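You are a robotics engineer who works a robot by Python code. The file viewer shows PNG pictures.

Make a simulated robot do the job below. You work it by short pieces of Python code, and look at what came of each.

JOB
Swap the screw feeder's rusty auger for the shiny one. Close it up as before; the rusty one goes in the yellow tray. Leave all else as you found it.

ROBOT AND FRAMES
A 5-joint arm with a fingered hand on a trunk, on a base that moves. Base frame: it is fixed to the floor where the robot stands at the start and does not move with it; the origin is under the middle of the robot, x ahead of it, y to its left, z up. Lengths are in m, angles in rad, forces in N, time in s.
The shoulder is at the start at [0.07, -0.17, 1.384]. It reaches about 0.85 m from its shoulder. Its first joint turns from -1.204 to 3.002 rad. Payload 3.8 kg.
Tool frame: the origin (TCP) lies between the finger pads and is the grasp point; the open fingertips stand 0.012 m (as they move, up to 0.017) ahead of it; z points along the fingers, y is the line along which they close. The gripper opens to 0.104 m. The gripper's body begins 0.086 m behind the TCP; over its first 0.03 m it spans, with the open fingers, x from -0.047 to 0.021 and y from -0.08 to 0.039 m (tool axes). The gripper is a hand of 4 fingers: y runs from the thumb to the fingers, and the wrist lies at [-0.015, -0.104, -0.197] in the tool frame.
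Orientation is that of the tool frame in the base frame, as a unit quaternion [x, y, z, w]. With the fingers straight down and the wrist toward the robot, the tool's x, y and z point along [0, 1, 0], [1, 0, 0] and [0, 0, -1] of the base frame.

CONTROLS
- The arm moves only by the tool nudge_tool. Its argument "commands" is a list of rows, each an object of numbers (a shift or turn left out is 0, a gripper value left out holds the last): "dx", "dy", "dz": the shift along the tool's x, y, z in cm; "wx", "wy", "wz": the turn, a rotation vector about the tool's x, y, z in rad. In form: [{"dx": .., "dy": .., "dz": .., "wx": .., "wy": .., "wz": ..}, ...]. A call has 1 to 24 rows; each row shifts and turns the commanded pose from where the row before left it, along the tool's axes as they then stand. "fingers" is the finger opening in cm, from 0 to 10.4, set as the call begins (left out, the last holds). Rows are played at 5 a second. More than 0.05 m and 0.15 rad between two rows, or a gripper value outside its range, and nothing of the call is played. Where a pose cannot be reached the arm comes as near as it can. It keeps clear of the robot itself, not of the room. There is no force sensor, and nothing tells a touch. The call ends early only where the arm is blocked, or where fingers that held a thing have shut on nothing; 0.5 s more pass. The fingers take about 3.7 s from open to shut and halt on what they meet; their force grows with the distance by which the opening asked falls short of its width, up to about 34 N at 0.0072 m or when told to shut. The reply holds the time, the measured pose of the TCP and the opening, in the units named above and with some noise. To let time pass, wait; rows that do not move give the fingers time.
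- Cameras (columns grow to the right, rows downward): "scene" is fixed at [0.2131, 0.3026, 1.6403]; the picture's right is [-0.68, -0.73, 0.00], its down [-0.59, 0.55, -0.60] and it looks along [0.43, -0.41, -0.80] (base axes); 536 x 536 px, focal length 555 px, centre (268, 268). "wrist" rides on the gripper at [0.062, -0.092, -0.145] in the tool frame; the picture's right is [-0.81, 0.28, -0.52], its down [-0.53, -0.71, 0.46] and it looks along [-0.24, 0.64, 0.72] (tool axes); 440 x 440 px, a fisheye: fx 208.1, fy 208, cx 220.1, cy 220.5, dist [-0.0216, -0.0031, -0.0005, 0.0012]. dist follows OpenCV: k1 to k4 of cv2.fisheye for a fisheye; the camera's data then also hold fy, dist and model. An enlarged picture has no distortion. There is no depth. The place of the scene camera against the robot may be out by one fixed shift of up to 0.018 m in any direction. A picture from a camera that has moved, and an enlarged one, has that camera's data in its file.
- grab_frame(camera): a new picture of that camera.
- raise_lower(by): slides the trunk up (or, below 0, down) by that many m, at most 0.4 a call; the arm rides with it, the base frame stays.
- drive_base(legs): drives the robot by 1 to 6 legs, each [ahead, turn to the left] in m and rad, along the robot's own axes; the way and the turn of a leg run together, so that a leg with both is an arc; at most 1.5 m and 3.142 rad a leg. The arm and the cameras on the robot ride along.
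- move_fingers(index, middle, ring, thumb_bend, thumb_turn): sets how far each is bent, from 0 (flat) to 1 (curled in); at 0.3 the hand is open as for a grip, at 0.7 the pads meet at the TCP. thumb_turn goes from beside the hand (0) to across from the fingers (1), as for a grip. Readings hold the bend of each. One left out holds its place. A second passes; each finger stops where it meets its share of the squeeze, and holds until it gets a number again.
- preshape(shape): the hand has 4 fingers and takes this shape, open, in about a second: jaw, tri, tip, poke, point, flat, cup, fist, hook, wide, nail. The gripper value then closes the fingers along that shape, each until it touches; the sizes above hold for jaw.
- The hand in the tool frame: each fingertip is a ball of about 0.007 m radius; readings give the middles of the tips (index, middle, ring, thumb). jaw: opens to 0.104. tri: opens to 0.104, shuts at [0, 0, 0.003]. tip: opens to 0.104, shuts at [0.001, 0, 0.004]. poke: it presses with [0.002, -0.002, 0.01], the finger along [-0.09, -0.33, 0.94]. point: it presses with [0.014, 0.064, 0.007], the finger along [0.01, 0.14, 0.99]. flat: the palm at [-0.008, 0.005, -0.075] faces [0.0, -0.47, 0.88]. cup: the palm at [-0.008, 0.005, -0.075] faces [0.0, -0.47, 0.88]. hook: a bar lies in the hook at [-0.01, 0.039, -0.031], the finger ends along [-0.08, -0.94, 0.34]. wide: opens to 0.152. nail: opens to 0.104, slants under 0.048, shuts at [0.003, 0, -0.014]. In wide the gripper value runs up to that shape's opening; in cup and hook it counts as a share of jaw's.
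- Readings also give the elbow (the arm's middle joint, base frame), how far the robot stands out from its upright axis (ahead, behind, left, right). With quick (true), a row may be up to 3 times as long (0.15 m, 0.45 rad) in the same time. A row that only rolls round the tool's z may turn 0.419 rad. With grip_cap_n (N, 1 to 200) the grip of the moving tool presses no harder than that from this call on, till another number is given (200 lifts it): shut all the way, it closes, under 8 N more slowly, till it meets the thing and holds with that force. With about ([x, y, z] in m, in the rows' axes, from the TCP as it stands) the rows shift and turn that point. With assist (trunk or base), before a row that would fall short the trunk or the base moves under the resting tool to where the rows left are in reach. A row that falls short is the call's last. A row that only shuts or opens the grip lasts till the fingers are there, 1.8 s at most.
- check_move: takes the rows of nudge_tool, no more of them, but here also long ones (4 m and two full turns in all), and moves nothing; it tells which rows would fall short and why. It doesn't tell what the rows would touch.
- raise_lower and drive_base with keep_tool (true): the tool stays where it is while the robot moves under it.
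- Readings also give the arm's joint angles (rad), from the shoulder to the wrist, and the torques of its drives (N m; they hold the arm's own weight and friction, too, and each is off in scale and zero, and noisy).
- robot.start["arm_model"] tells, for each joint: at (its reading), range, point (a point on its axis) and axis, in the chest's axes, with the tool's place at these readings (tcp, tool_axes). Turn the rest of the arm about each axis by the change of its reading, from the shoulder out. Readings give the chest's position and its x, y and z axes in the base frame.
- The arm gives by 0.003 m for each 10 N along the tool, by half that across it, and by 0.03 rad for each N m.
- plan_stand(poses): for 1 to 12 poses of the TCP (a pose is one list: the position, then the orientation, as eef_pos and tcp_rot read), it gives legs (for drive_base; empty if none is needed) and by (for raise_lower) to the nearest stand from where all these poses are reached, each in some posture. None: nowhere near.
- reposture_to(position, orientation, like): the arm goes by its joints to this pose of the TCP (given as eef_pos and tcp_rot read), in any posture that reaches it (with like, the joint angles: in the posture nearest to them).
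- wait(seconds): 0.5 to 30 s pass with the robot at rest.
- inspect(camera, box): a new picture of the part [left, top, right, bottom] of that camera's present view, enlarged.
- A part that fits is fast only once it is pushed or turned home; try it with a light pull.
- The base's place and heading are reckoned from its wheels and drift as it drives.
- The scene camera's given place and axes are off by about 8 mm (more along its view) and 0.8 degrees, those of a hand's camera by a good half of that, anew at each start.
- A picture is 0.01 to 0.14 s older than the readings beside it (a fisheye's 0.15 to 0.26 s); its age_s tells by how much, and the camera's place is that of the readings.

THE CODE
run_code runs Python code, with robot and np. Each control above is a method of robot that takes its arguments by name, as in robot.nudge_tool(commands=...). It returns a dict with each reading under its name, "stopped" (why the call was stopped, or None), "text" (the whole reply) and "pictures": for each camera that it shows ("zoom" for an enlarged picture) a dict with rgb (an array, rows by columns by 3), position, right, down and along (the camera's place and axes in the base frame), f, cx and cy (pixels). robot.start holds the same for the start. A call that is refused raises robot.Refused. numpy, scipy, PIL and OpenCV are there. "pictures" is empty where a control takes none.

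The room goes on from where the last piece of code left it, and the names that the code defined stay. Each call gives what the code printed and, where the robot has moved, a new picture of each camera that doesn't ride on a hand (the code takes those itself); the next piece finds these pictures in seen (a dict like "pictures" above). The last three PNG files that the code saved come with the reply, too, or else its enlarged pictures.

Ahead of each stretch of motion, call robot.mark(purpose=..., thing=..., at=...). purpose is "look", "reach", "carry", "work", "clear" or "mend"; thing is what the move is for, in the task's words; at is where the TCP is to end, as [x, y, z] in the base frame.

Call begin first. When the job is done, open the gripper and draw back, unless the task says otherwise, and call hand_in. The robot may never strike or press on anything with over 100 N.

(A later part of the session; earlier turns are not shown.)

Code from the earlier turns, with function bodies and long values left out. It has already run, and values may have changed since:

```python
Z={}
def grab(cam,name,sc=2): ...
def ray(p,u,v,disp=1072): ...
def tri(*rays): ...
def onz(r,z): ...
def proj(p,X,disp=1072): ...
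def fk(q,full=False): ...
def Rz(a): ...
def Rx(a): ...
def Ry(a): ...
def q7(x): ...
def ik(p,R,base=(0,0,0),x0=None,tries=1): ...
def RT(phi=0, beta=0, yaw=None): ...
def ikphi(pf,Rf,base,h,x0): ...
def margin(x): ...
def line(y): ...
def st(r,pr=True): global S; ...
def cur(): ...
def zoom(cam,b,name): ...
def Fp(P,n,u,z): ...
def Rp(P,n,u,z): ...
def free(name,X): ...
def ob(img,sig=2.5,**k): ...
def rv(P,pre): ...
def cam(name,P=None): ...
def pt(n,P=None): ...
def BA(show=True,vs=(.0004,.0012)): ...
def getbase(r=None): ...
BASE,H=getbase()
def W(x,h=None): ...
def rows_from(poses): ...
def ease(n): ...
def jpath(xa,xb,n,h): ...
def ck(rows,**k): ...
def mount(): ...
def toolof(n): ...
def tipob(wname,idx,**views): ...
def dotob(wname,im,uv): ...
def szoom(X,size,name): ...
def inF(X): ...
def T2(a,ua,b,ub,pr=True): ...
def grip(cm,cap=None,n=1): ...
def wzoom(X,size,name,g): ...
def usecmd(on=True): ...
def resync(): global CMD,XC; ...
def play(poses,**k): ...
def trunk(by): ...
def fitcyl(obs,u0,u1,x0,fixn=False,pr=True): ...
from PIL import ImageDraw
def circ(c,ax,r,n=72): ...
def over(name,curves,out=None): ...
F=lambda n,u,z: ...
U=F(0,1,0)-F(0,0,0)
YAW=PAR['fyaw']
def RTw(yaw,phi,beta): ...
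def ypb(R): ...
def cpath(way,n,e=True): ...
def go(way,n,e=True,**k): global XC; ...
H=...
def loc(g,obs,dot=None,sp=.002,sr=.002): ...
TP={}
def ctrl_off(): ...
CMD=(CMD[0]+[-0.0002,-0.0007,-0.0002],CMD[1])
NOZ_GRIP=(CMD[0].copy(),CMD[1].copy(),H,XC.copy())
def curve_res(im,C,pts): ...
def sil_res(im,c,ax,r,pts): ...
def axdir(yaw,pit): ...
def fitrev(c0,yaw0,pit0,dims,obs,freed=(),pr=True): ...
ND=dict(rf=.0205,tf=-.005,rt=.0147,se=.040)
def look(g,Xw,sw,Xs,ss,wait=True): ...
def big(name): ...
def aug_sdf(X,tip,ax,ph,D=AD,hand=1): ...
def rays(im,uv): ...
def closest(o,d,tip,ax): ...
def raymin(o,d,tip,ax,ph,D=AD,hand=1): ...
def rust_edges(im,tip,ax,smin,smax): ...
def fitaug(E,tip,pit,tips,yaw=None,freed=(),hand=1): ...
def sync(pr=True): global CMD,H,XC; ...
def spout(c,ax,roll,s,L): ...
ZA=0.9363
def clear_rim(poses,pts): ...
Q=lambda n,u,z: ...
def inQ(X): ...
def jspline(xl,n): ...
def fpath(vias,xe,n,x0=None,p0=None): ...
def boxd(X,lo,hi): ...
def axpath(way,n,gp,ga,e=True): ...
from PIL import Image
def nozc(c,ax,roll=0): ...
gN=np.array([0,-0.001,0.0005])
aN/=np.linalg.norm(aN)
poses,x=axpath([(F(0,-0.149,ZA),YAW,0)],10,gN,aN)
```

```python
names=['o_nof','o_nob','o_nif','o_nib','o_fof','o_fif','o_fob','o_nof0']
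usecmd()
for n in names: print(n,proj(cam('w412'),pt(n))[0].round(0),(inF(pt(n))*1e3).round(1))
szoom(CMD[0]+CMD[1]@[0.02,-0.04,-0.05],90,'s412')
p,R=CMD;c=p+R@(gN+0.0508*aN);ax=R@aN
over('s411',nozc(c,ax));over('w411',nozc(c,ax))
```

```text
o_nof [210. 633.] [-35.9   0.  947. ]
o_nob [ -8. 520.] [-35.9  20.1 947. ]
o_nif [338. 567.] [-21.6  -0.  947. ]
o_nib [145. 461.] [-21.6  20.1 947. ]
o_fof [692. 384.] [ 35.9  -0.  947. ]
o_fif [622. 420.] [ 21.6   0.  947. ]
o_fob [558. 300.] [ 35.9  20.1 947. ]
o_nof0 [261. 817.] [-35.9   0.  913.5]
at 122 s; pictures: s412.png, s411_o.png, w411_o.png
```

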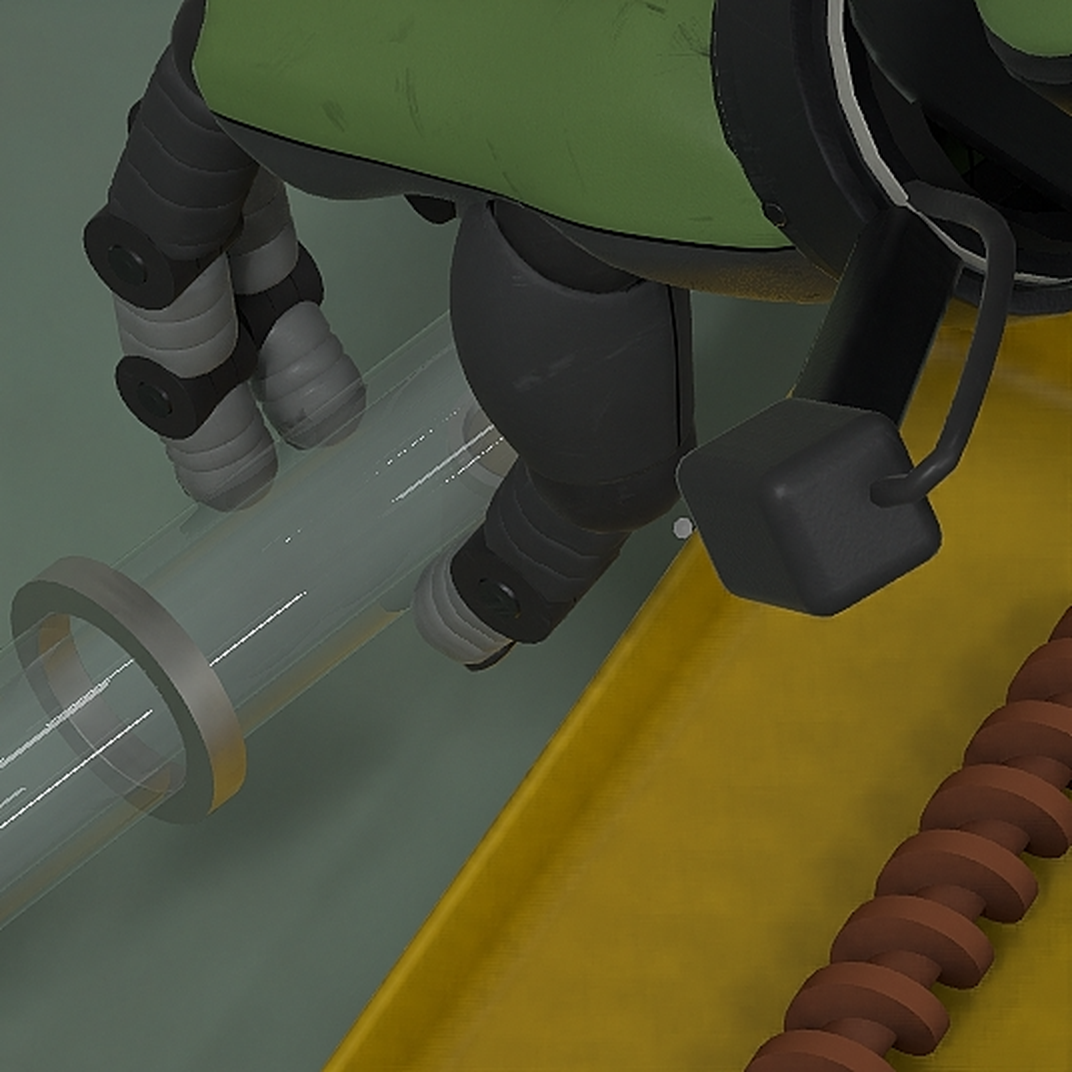

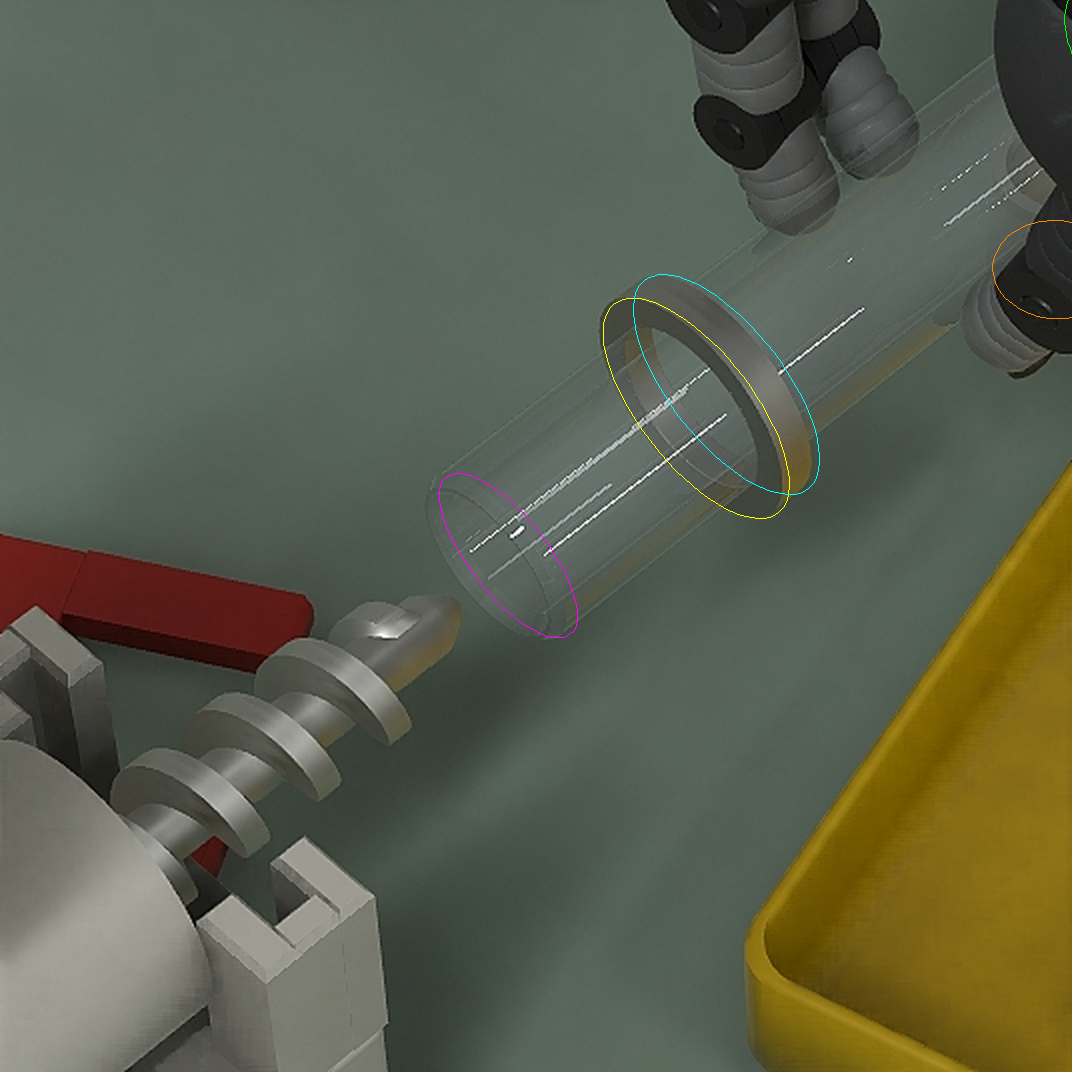

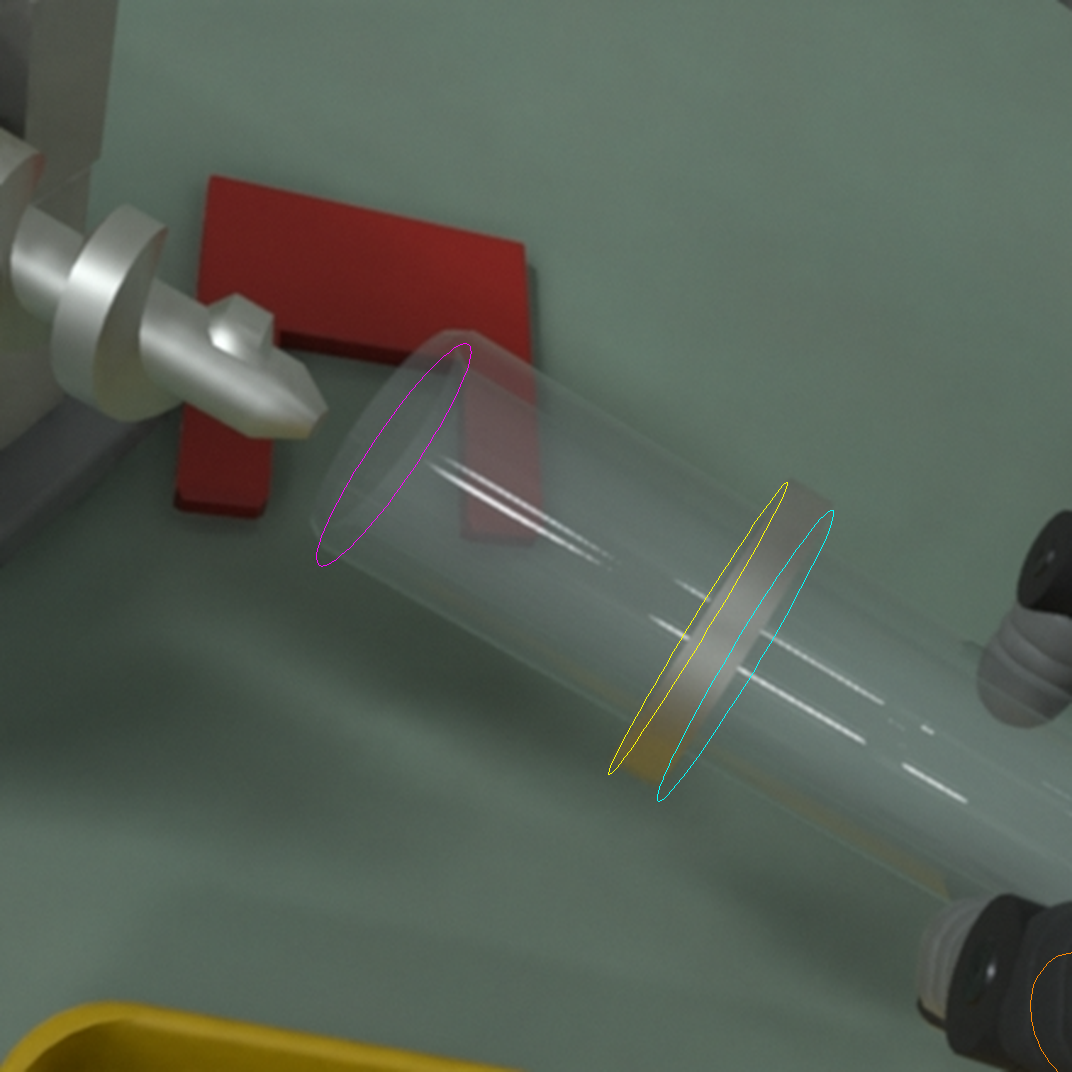

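```python
loc('v41',{'w412':{'o_nof':(217,634),'o_nif':(345,568),'o_nib':(148,463),'o_fof':(696,387),'o_fif':(626,420),'o_fob':(562,303),'o_nof0':(268,818)}},('s412',(683,527)))
def enh(name,box,out,k=3.0,sz=1072):
    im=Image.fromarray(Z[name]['rgb']).resize((1072,1072),Image.LANCZOS).crop(box).resize((sz,sz),Image.LANCZOS)
    a=np.array(im).astype(float);m=a.reshape(-1,3).mean(0);a=np.clip((a-m)*k+128,0,255).astype(np.uint8)
    im=Image.fromarray(a);d=ImageDraw.Draw(im);s=sz/(box[2]-box[0])
    for u in range((box[0]//50+1)*50,box[2],50): d.line([((u-box[0])*s,0),((u-box[0])*s,12)],fill='#ff0');d.text(((u-box[0])*s+2,12),str(u),fill='#ff0')
    for v in range((box[1]//50+1)*50,box[3],50): d.line([(0,(v-box[1])*s),(12,(v-box[1])*s)],fill='#ff0');d.text((14,(v-box[1])*s),str(v),fill='#ff0')
    im.save(out+'.png')
enh('s411',(360,200,896,736),'e1');enh('w411',(300,300,836,836),'e2')
```

```text
loc v41 true-cmd mm [-0.4  0.4 -0.1] mrad [ 0.7 -1.5 -1. ] F [   0.6 -148.6  936.8] res [-0.2  0.1 -0.3 -0.1  1.3 -0.1 -0.  -0.8 -0.1  0.6  0.  -0.4 -0.6  0.1 -0.3 -0.4]
at 122 s; pictures: e1.png, e2.png
```

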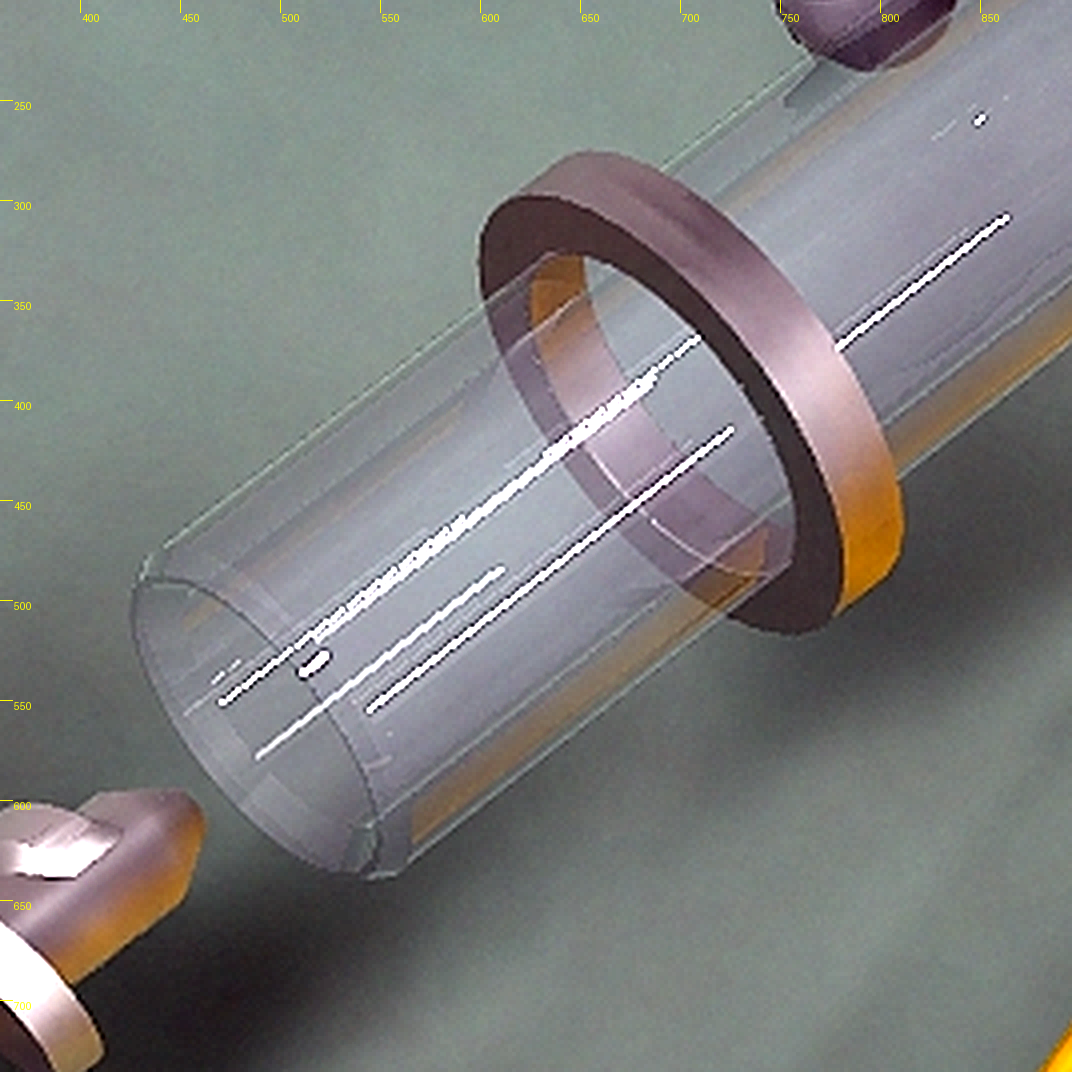

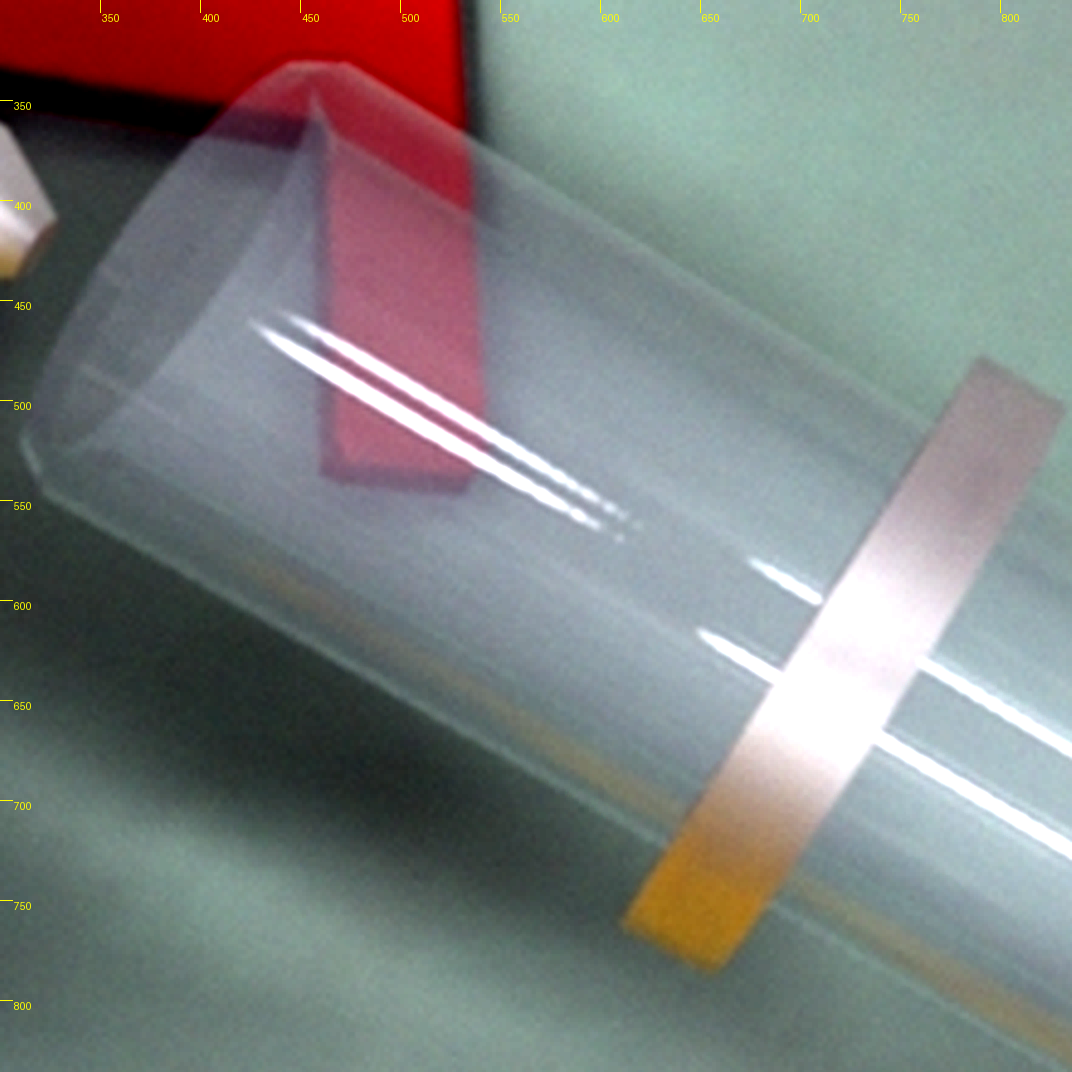

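```python
E1=lambda L:[(360+u/2,200+v/2) for u,v in L];E2=lambda L:[(300+u/2,300+v/2) for u,v in L]
D2=dict(ND);D2.update(sm=0.0425,rm=0.0133,tf=-0.006)
obs=[('s411','c',0,'rf',E1([(479,265),(495,212),(530,195),(600,217),(700,296),(790,410),(843,560),(830,617),(795,634),(730,615),(600,505),(510,370)])),
('s411','c','tf','rf',E1([(595,151),(660,172),(760,250),(850,370),(904,510)])),
('s411','c','sm','rm',E1([(131,620),(160,581),(240,615),(340,730),(377,830),(345,873),(250,810),(175,712)])),
('s411','s',0,'rt',E1([(165,546),(470,312),(670,165),(805,62),(410,857),(720,620),(910,472),(1060,354)])),
('w411','c',0,'rf',E2([(981,355),(900,478),(783,667),(700,800),(621,925)])),
('w411','c','tf','rf',E2([(1066,404),(1000,530),(880,730),(800,862),(716,974)])),
('w411','c','sm','rm',E2([(292,63),(200,135),(100,265),(22,440),(125,400),(230,255),(303,130)])),
('w411','s',0,'rt',E2([(348,63),(600,217),(920,415),(45,495),(350,670),(660,842),(800,922),(1040,1058)]))]
c,ax,dd=fitrev(c,YAW,0,D2,obs,freed=('tf','sm','rm'))
D2.update(dd)
print('mouth',(inF(c+dd['sm']*ax)*1e3).round(1))
p,R=TP['v41'];print('in hand',R.T@(c-p),R.T@ax)
c2,ax2,dd2=fitrev(c,YAW,0,D2,obs,freed=('tf','sm','rm','rf','rt'))
T2('s411',(455,607),'w411',(317,422))
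```

```text
F [  0.3 -97.5 937.2] yaw-f,pitch mrad -27.9 -18.3 {'tf': -5.8, 'sm': 41.3, 'rm': 13.4} sd [0.2 0.1 0.2 3.7 4.6 0.2 0.2 0.2] 
 res [ 2. -1. -2. -2. -1.  1. -0. -0.  0.  0.  1.  2. -1. -1.  1.  1.  2.  1. -4. -1.  1.  1.  1. -2. -2. -3. -0. -1. -0.  1.  1.  0. -1.  0. -2. -3. -2.
  0.  0. -1. -1.  1. -0. -2.  0.  0.  1.  1.  3. -2.  2.  1. -1. -3. -1. -1. -1.  0.]
mouth [  1.4 -56.3 936.4]
in hand [ 0.051  -0.0003  0.0015] [0.998  0.0244 0.058 ]
F [  0.3 -97.5 937.2] yaw-f,pitch mrad -28.0 -18.0 {'tf': -5.8, 'sm': 41.3, 'rm': 13.4, 'rf': 20.0, 'rt': 14.8} sd [0.2 0.1 0.2 3.7 4.7 0.2 0.2 0.2 0.1 0.1] 
 res [ 2. -1. -2. -2. -1.  1. -0. -0.  0.  0.  1.  2. -1. -0.  1.  1.  2.  2. -4. -1.  1.  1.  1. -2. -2. -2.  0. -1.  0.  1.  1.  1. -1.  1. -2. -3. -2.
  0.  0. -1. -1.  1. -0. -2.  0.  0.  1.  0.  3. -2.  2.  2. -0. -2. -1. -1. -0.  0.]
[ 0.6303 -0.0101  0.9326] F [  0.9 -49.1 932.6] [0.0, 0.0]
at 122 s; pictures: none, as the robot has not moved
```

```python
p,R=TP['v41'];aN=R.T@ax;fN=R.T@(c-p);mN=fN+0.0413*aN
poses,x=axpath([(F(0.0008,-0.046,0.9338),YAW,0.008),(F(0.0006,-0.02,0.9342),YAW,0.008),(F(0.0,0.013,0.936),YAW,0.004)],16,mN,aN)
play(poses);XC=x
st(robot.wait(seconds=0.5),False)
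szoom(F(0,-0.025,ZA),100,'s421');wzoom(F(0,-0.015,ZA),130,'w421','v42')
```

```text
phi [0.12 0.1  0.06 0.02 0.02 0.03 0.03 0.04 0.05 0.05 0.05 0.06 0.06 0.07 0.07 0.07 0.07] margin 0.27
t 125.7 stop None p [0.6318, -0.0408, 0.9347] q [0.686, 0.726, 0.047, 0.003] gap 0.0228 
  j [-0.88, 2.1, 0.0, 1.614, 0.0, -0.099, 2.248] tq [10.98, 7.12, -0.09, -1.98, -0.09, -0.55, 0.15] 
  base [0.0149, 0.3129, 0.198] chest [0.0196, 0.3129, 1.2508] bend [0.61, 0.61, 1.0, 0.61, 1.0]
  err mm [-0.1 -0.4  0.4] mrad [ 0.1 -2.   0.1]
at 126 s; pictures: scene, s421.png, w421.png
```

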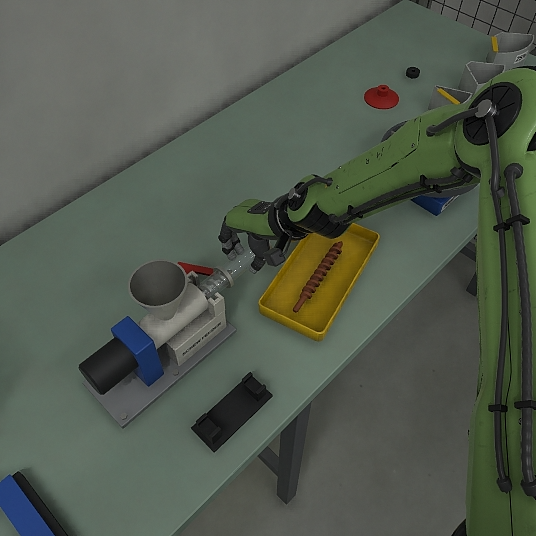

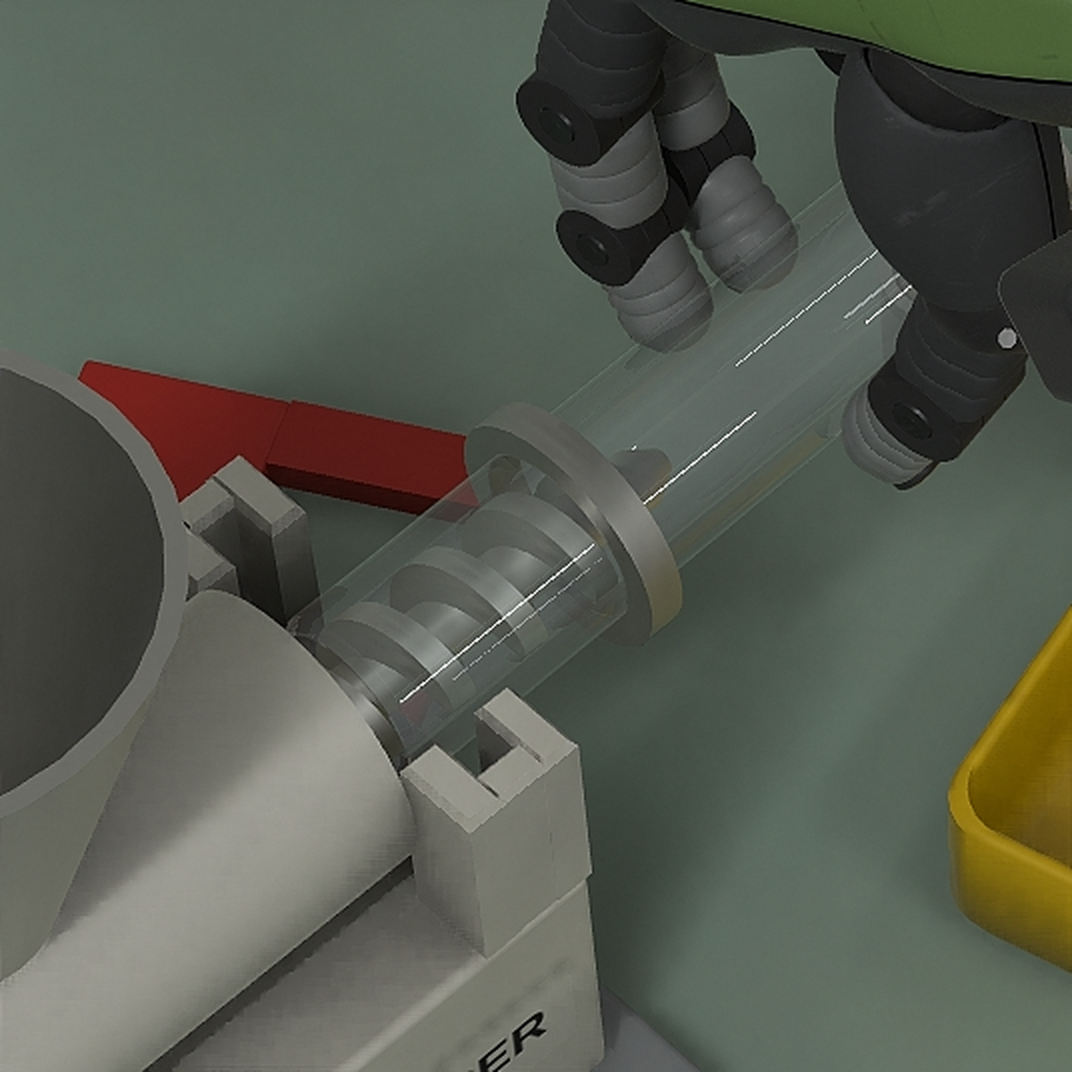

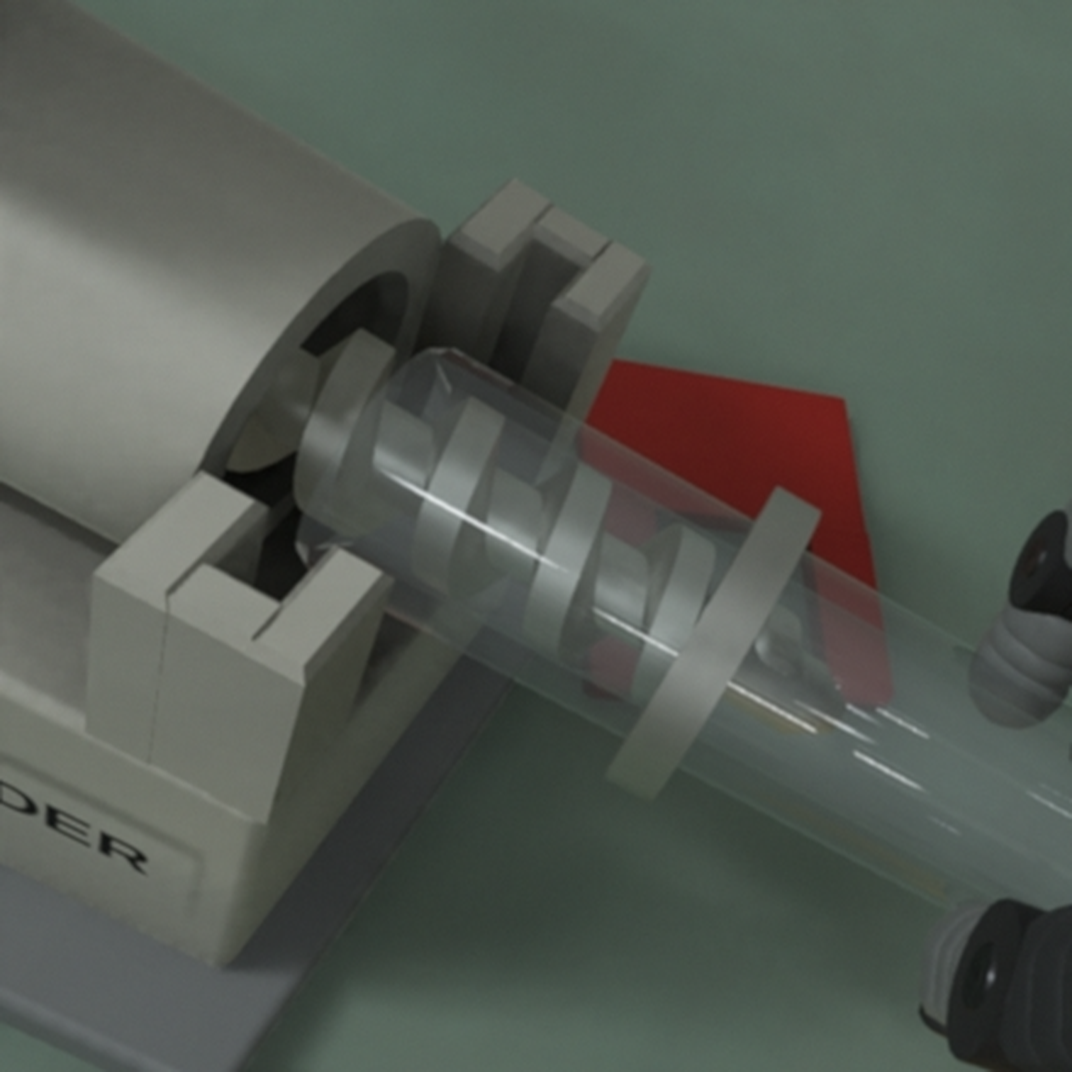

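```python
loc('v42',{'w421':{'o_nof':(304,682),'o_nob':(93,574),'o_nif':(391,578),'o_nib':(201,470),'o_fof':(652,266),'o_fif':(597,331),'o_fob':(515,178),'o_nof0':(266,823)}},('s421',(1008,338)))
p,R=TP['v42'];c=p+R@fN;ax=R@aN;print((inF(c)*1e3).round(1))
obs=[('s421','c',0,'rf',[(466,455),(478,430),(500,425),(653,615),(640,644),(625,645)]),
('s421','c','tf','rf',[(525,402),(570,422),(640,500),(682,595)]),
('s421','s',0,'rt',[(290,626),(400,537),(553,411),(640,343),(530,693),(600,634),(680,570),(840,437)]),
('w421','c',0,'rf',[(778,485),(607,775),(690,635)]),
('w421','c','tf','rf',[(822,513),(653,801),(740,660)]),
('w421','c','sm','rm',[(428,349),(297,542)]),
('w421','s',0,'rt',[(455,349),(600,431),(750,518),(900,604),(400,624),(600,727),(800,832),(920,895)])]
c,ax,dd=fitrev(c,YAW,0,D2,obs)
print('mouth',(inF(c+0.0413*ax)*1e3).round(1),'in hand',R.T@(c-p),R.T@ax)
def nozc(c,ax,roll=0):
    cs=[circ(c,ax,D2['rf']),circ(c+D2['tf']*ax,ax,D2['rf']),circ(c+D2['sm']*ax,ax,D2['rm']),circ(c-0.097*ax,ax,ND['rt'])]
    e,d=spout(c,ax,roll,-0.081,0.0365);cs.append(circ(e,d,0.0103));return cs
over('s421',nozc(c,ax));over('w421',nozc(c,ax)+[circ(F(0,0.0205,ZA),U,0.0158)])
```

```text
loc v42 true-cmd mm [-0.1  0.7  0.3] mrad [ 1.7 -1.1  0.6] F [  1.6 -78.6 934.5] res [-0.5  0.3  1.1 -0.9  0.5 -0.8  0.8  0.1 -0.1  0.4  0.5 -0.2 -1.8  0.3 -1.1  0.2 -0.9 -0.3]
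[ -0.1 -27.6 936.2]
F [ -0.7 -28.1 934.8] yaw-f,pitch mrad 14.9 -8.3 {} sd [0.2 0.1 0.4 5.1 7.5] 
 res [ 1. -3.  1. -4. -1.  0. -0.  1. -4. -4. -2. -1.  1. -0. -1. -1.  0. -0.  1.  2. -1.  3.  3. -0. -2. -1.  0.  1.  1.  1.  5.  2.  1.  1.]
mouth [ -1.3  13.2 934.5] in hand [ 0.0504 -0.001   0.0028] [0.9974 0.0092 0.0709]
at 126 s; pictures: s421_o.png, w421_o.png
```

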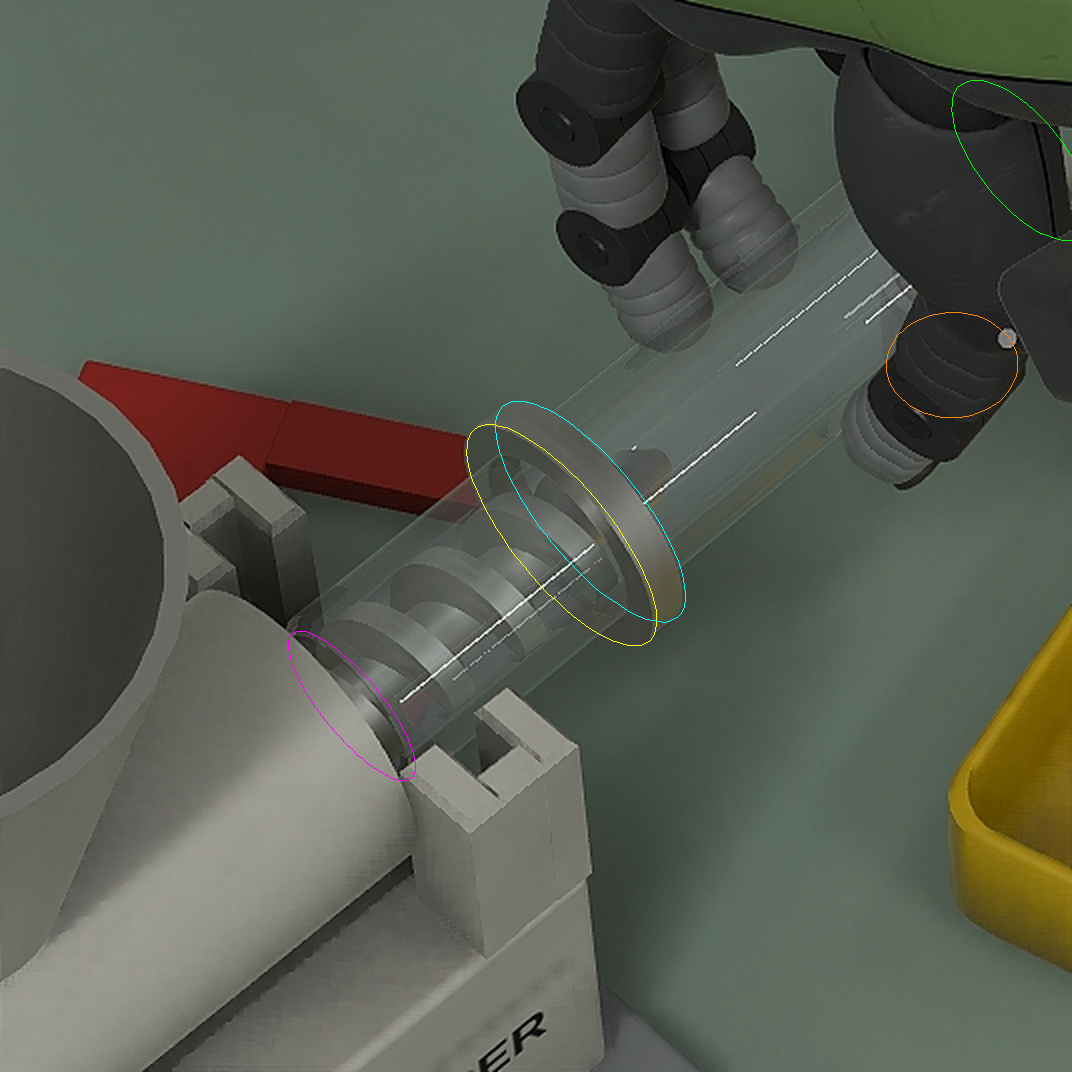

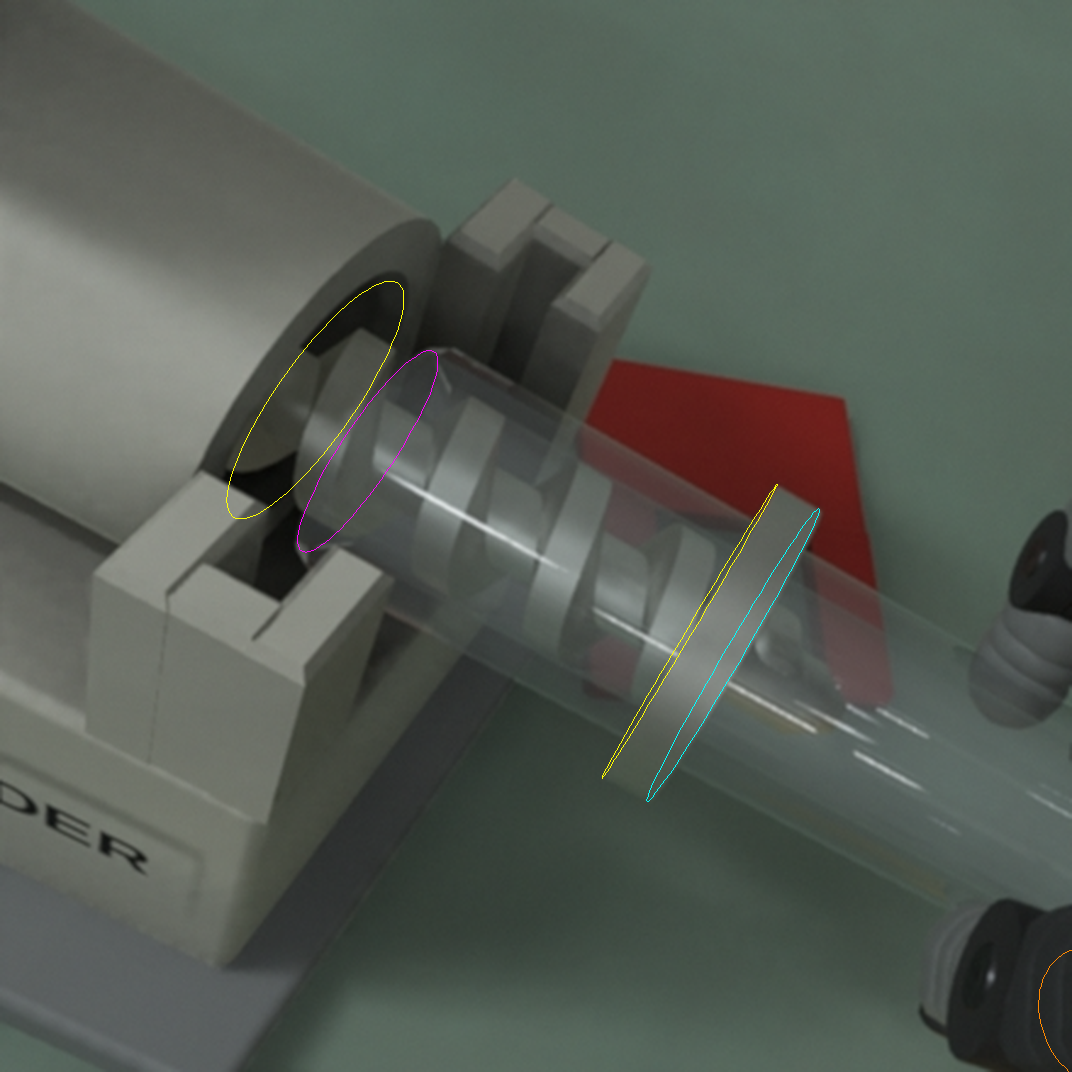

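```python
aN=R.T@ax;fN=R.T@(c-p);mN=fN+0.0413*aN
robot.mark(purpose='work',thing='nozzle',at=[float(v) for v in F(0.002,-0.03,ZA)])
poses,x=axpath([(F(0.0003,0.019,0.9365),YAW,0.004),(F(0.0002,0.035,0.9363),YAW,0.004),(F(0.0,0.0605,0.9361),YAW,0.006)],14,mN,aN)
play(poses);XC=x
st(robot.wait(seconds=0.5),False);print(S['joint torques'])
zoom('scene',[165,235,255,325],'s431');wzoom(F(0,0.005,ZA),130,'w431','v43')
```

```text
phi [0.07 0.07 0.07 0.07 0.07 0.07 0.07 0.06 0.06 0.06 0.06 0.05 0.05 0.05 0.05] margin 0.24
t 129.5 stop None p [0.6305, 0.0056, 0.9341] q [0.693, 0.72, 0.044, -0.01] gap 0.0228 
  j [-0.906, 2.217, 0.0, 1.71, 0.0, -0.195, 2.391] tq [11.68, 6.07, 0.35, -1.99, -0.12, -0.5, 0.09] 
  base [0.0149, 0.3129, 0.198] chest [0.0198, 0.3132, 1.2508] bend [0.61, 0.61, 1.0, 0.61, 1.0]
  err mm [ 0.2 -2.  -0.7] mrad [-1.  -1.6 -2.8]
[11.71, 5.99, 0.3, -2.42, -0.15, -0.52, 0.12]
at 130 s; pictures: scene, s431.png, w431.png
```

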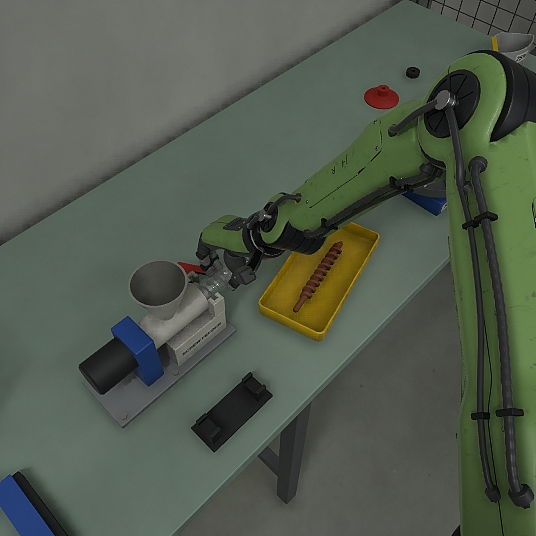

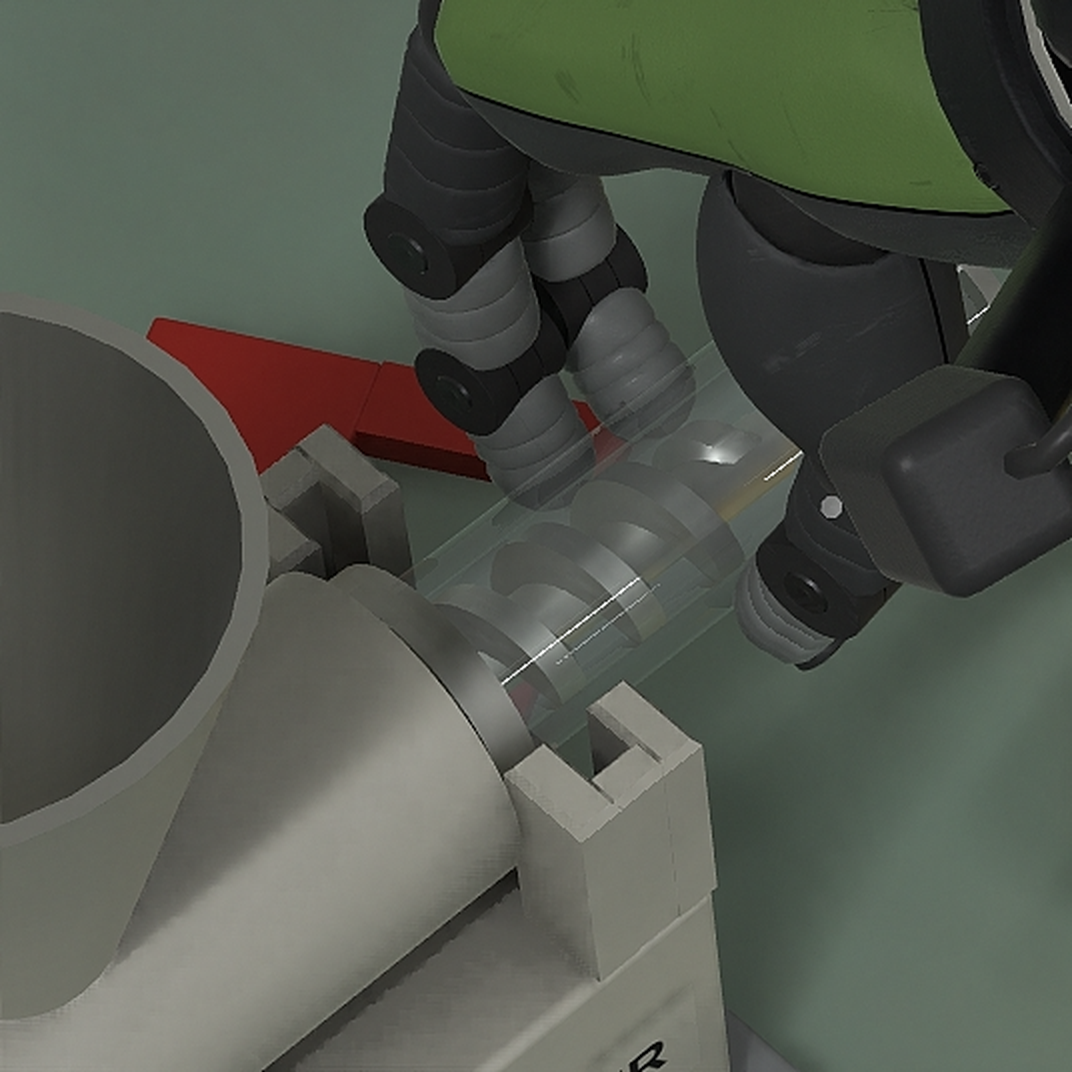

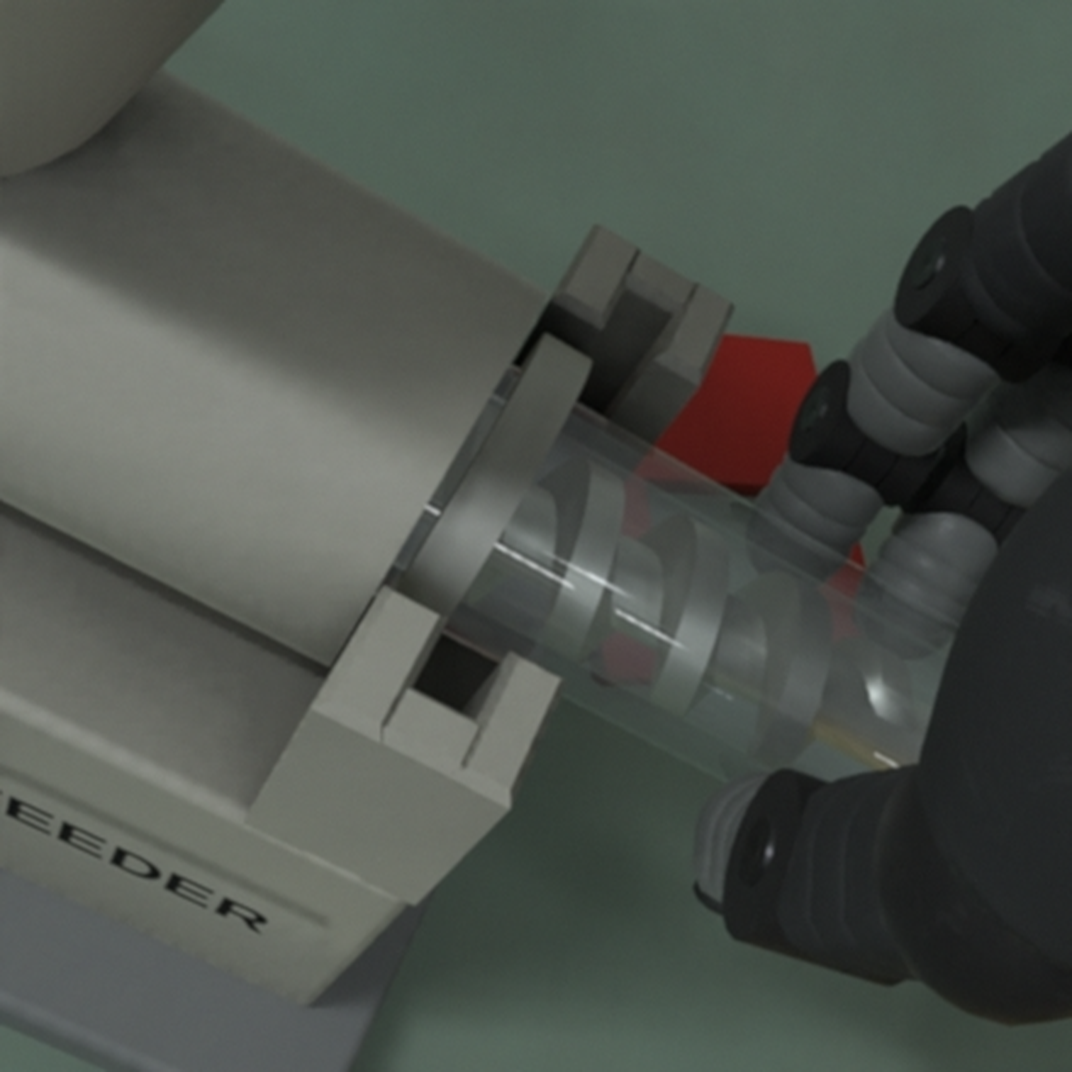

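```python
poses,x=axpath([(F(0.0,0.0640,0.9361),YAW,0.006)],3,mN,aN)
play(poses);XC=x
st(robot.wait(seconds=0.5),False);print(S['joint torques'])
zoom('scene',[165,235,255,325],'s441');wzoom(F(0,0.005,ZA),130,'w441','v44')
```

```text
phi [0.05 0.05 0.05 0.05] margin 0.24
t 130.8 stop None p [0.6309, 0.0096, 0.9343] q [0.693, 0.719, 0.045, -0.01] gap 0.0228 
  j [-0.906, 2.224, 0.0, 1.717, 0.0, -0.204, 2.398] tq [11.26, 7.43, 0.6, -1.0, -0.12, -0.09, 0.26] 
  base [0.0149, 0.3129, 0.198] chest [0.0197, 0.3125, 1.2508] bend [0.61, 0.61, 1.0, 0.61, 1.0]
  err mm [ 0.7 -1.5 -0.5] mrad [ 0.6 -4.9 -4.2]
[11.45, 7.04, 0.25, -1.06, -0.09, -0.09, 0.22]
at 131 s; pictures: scene, s441.png, w441.png
```

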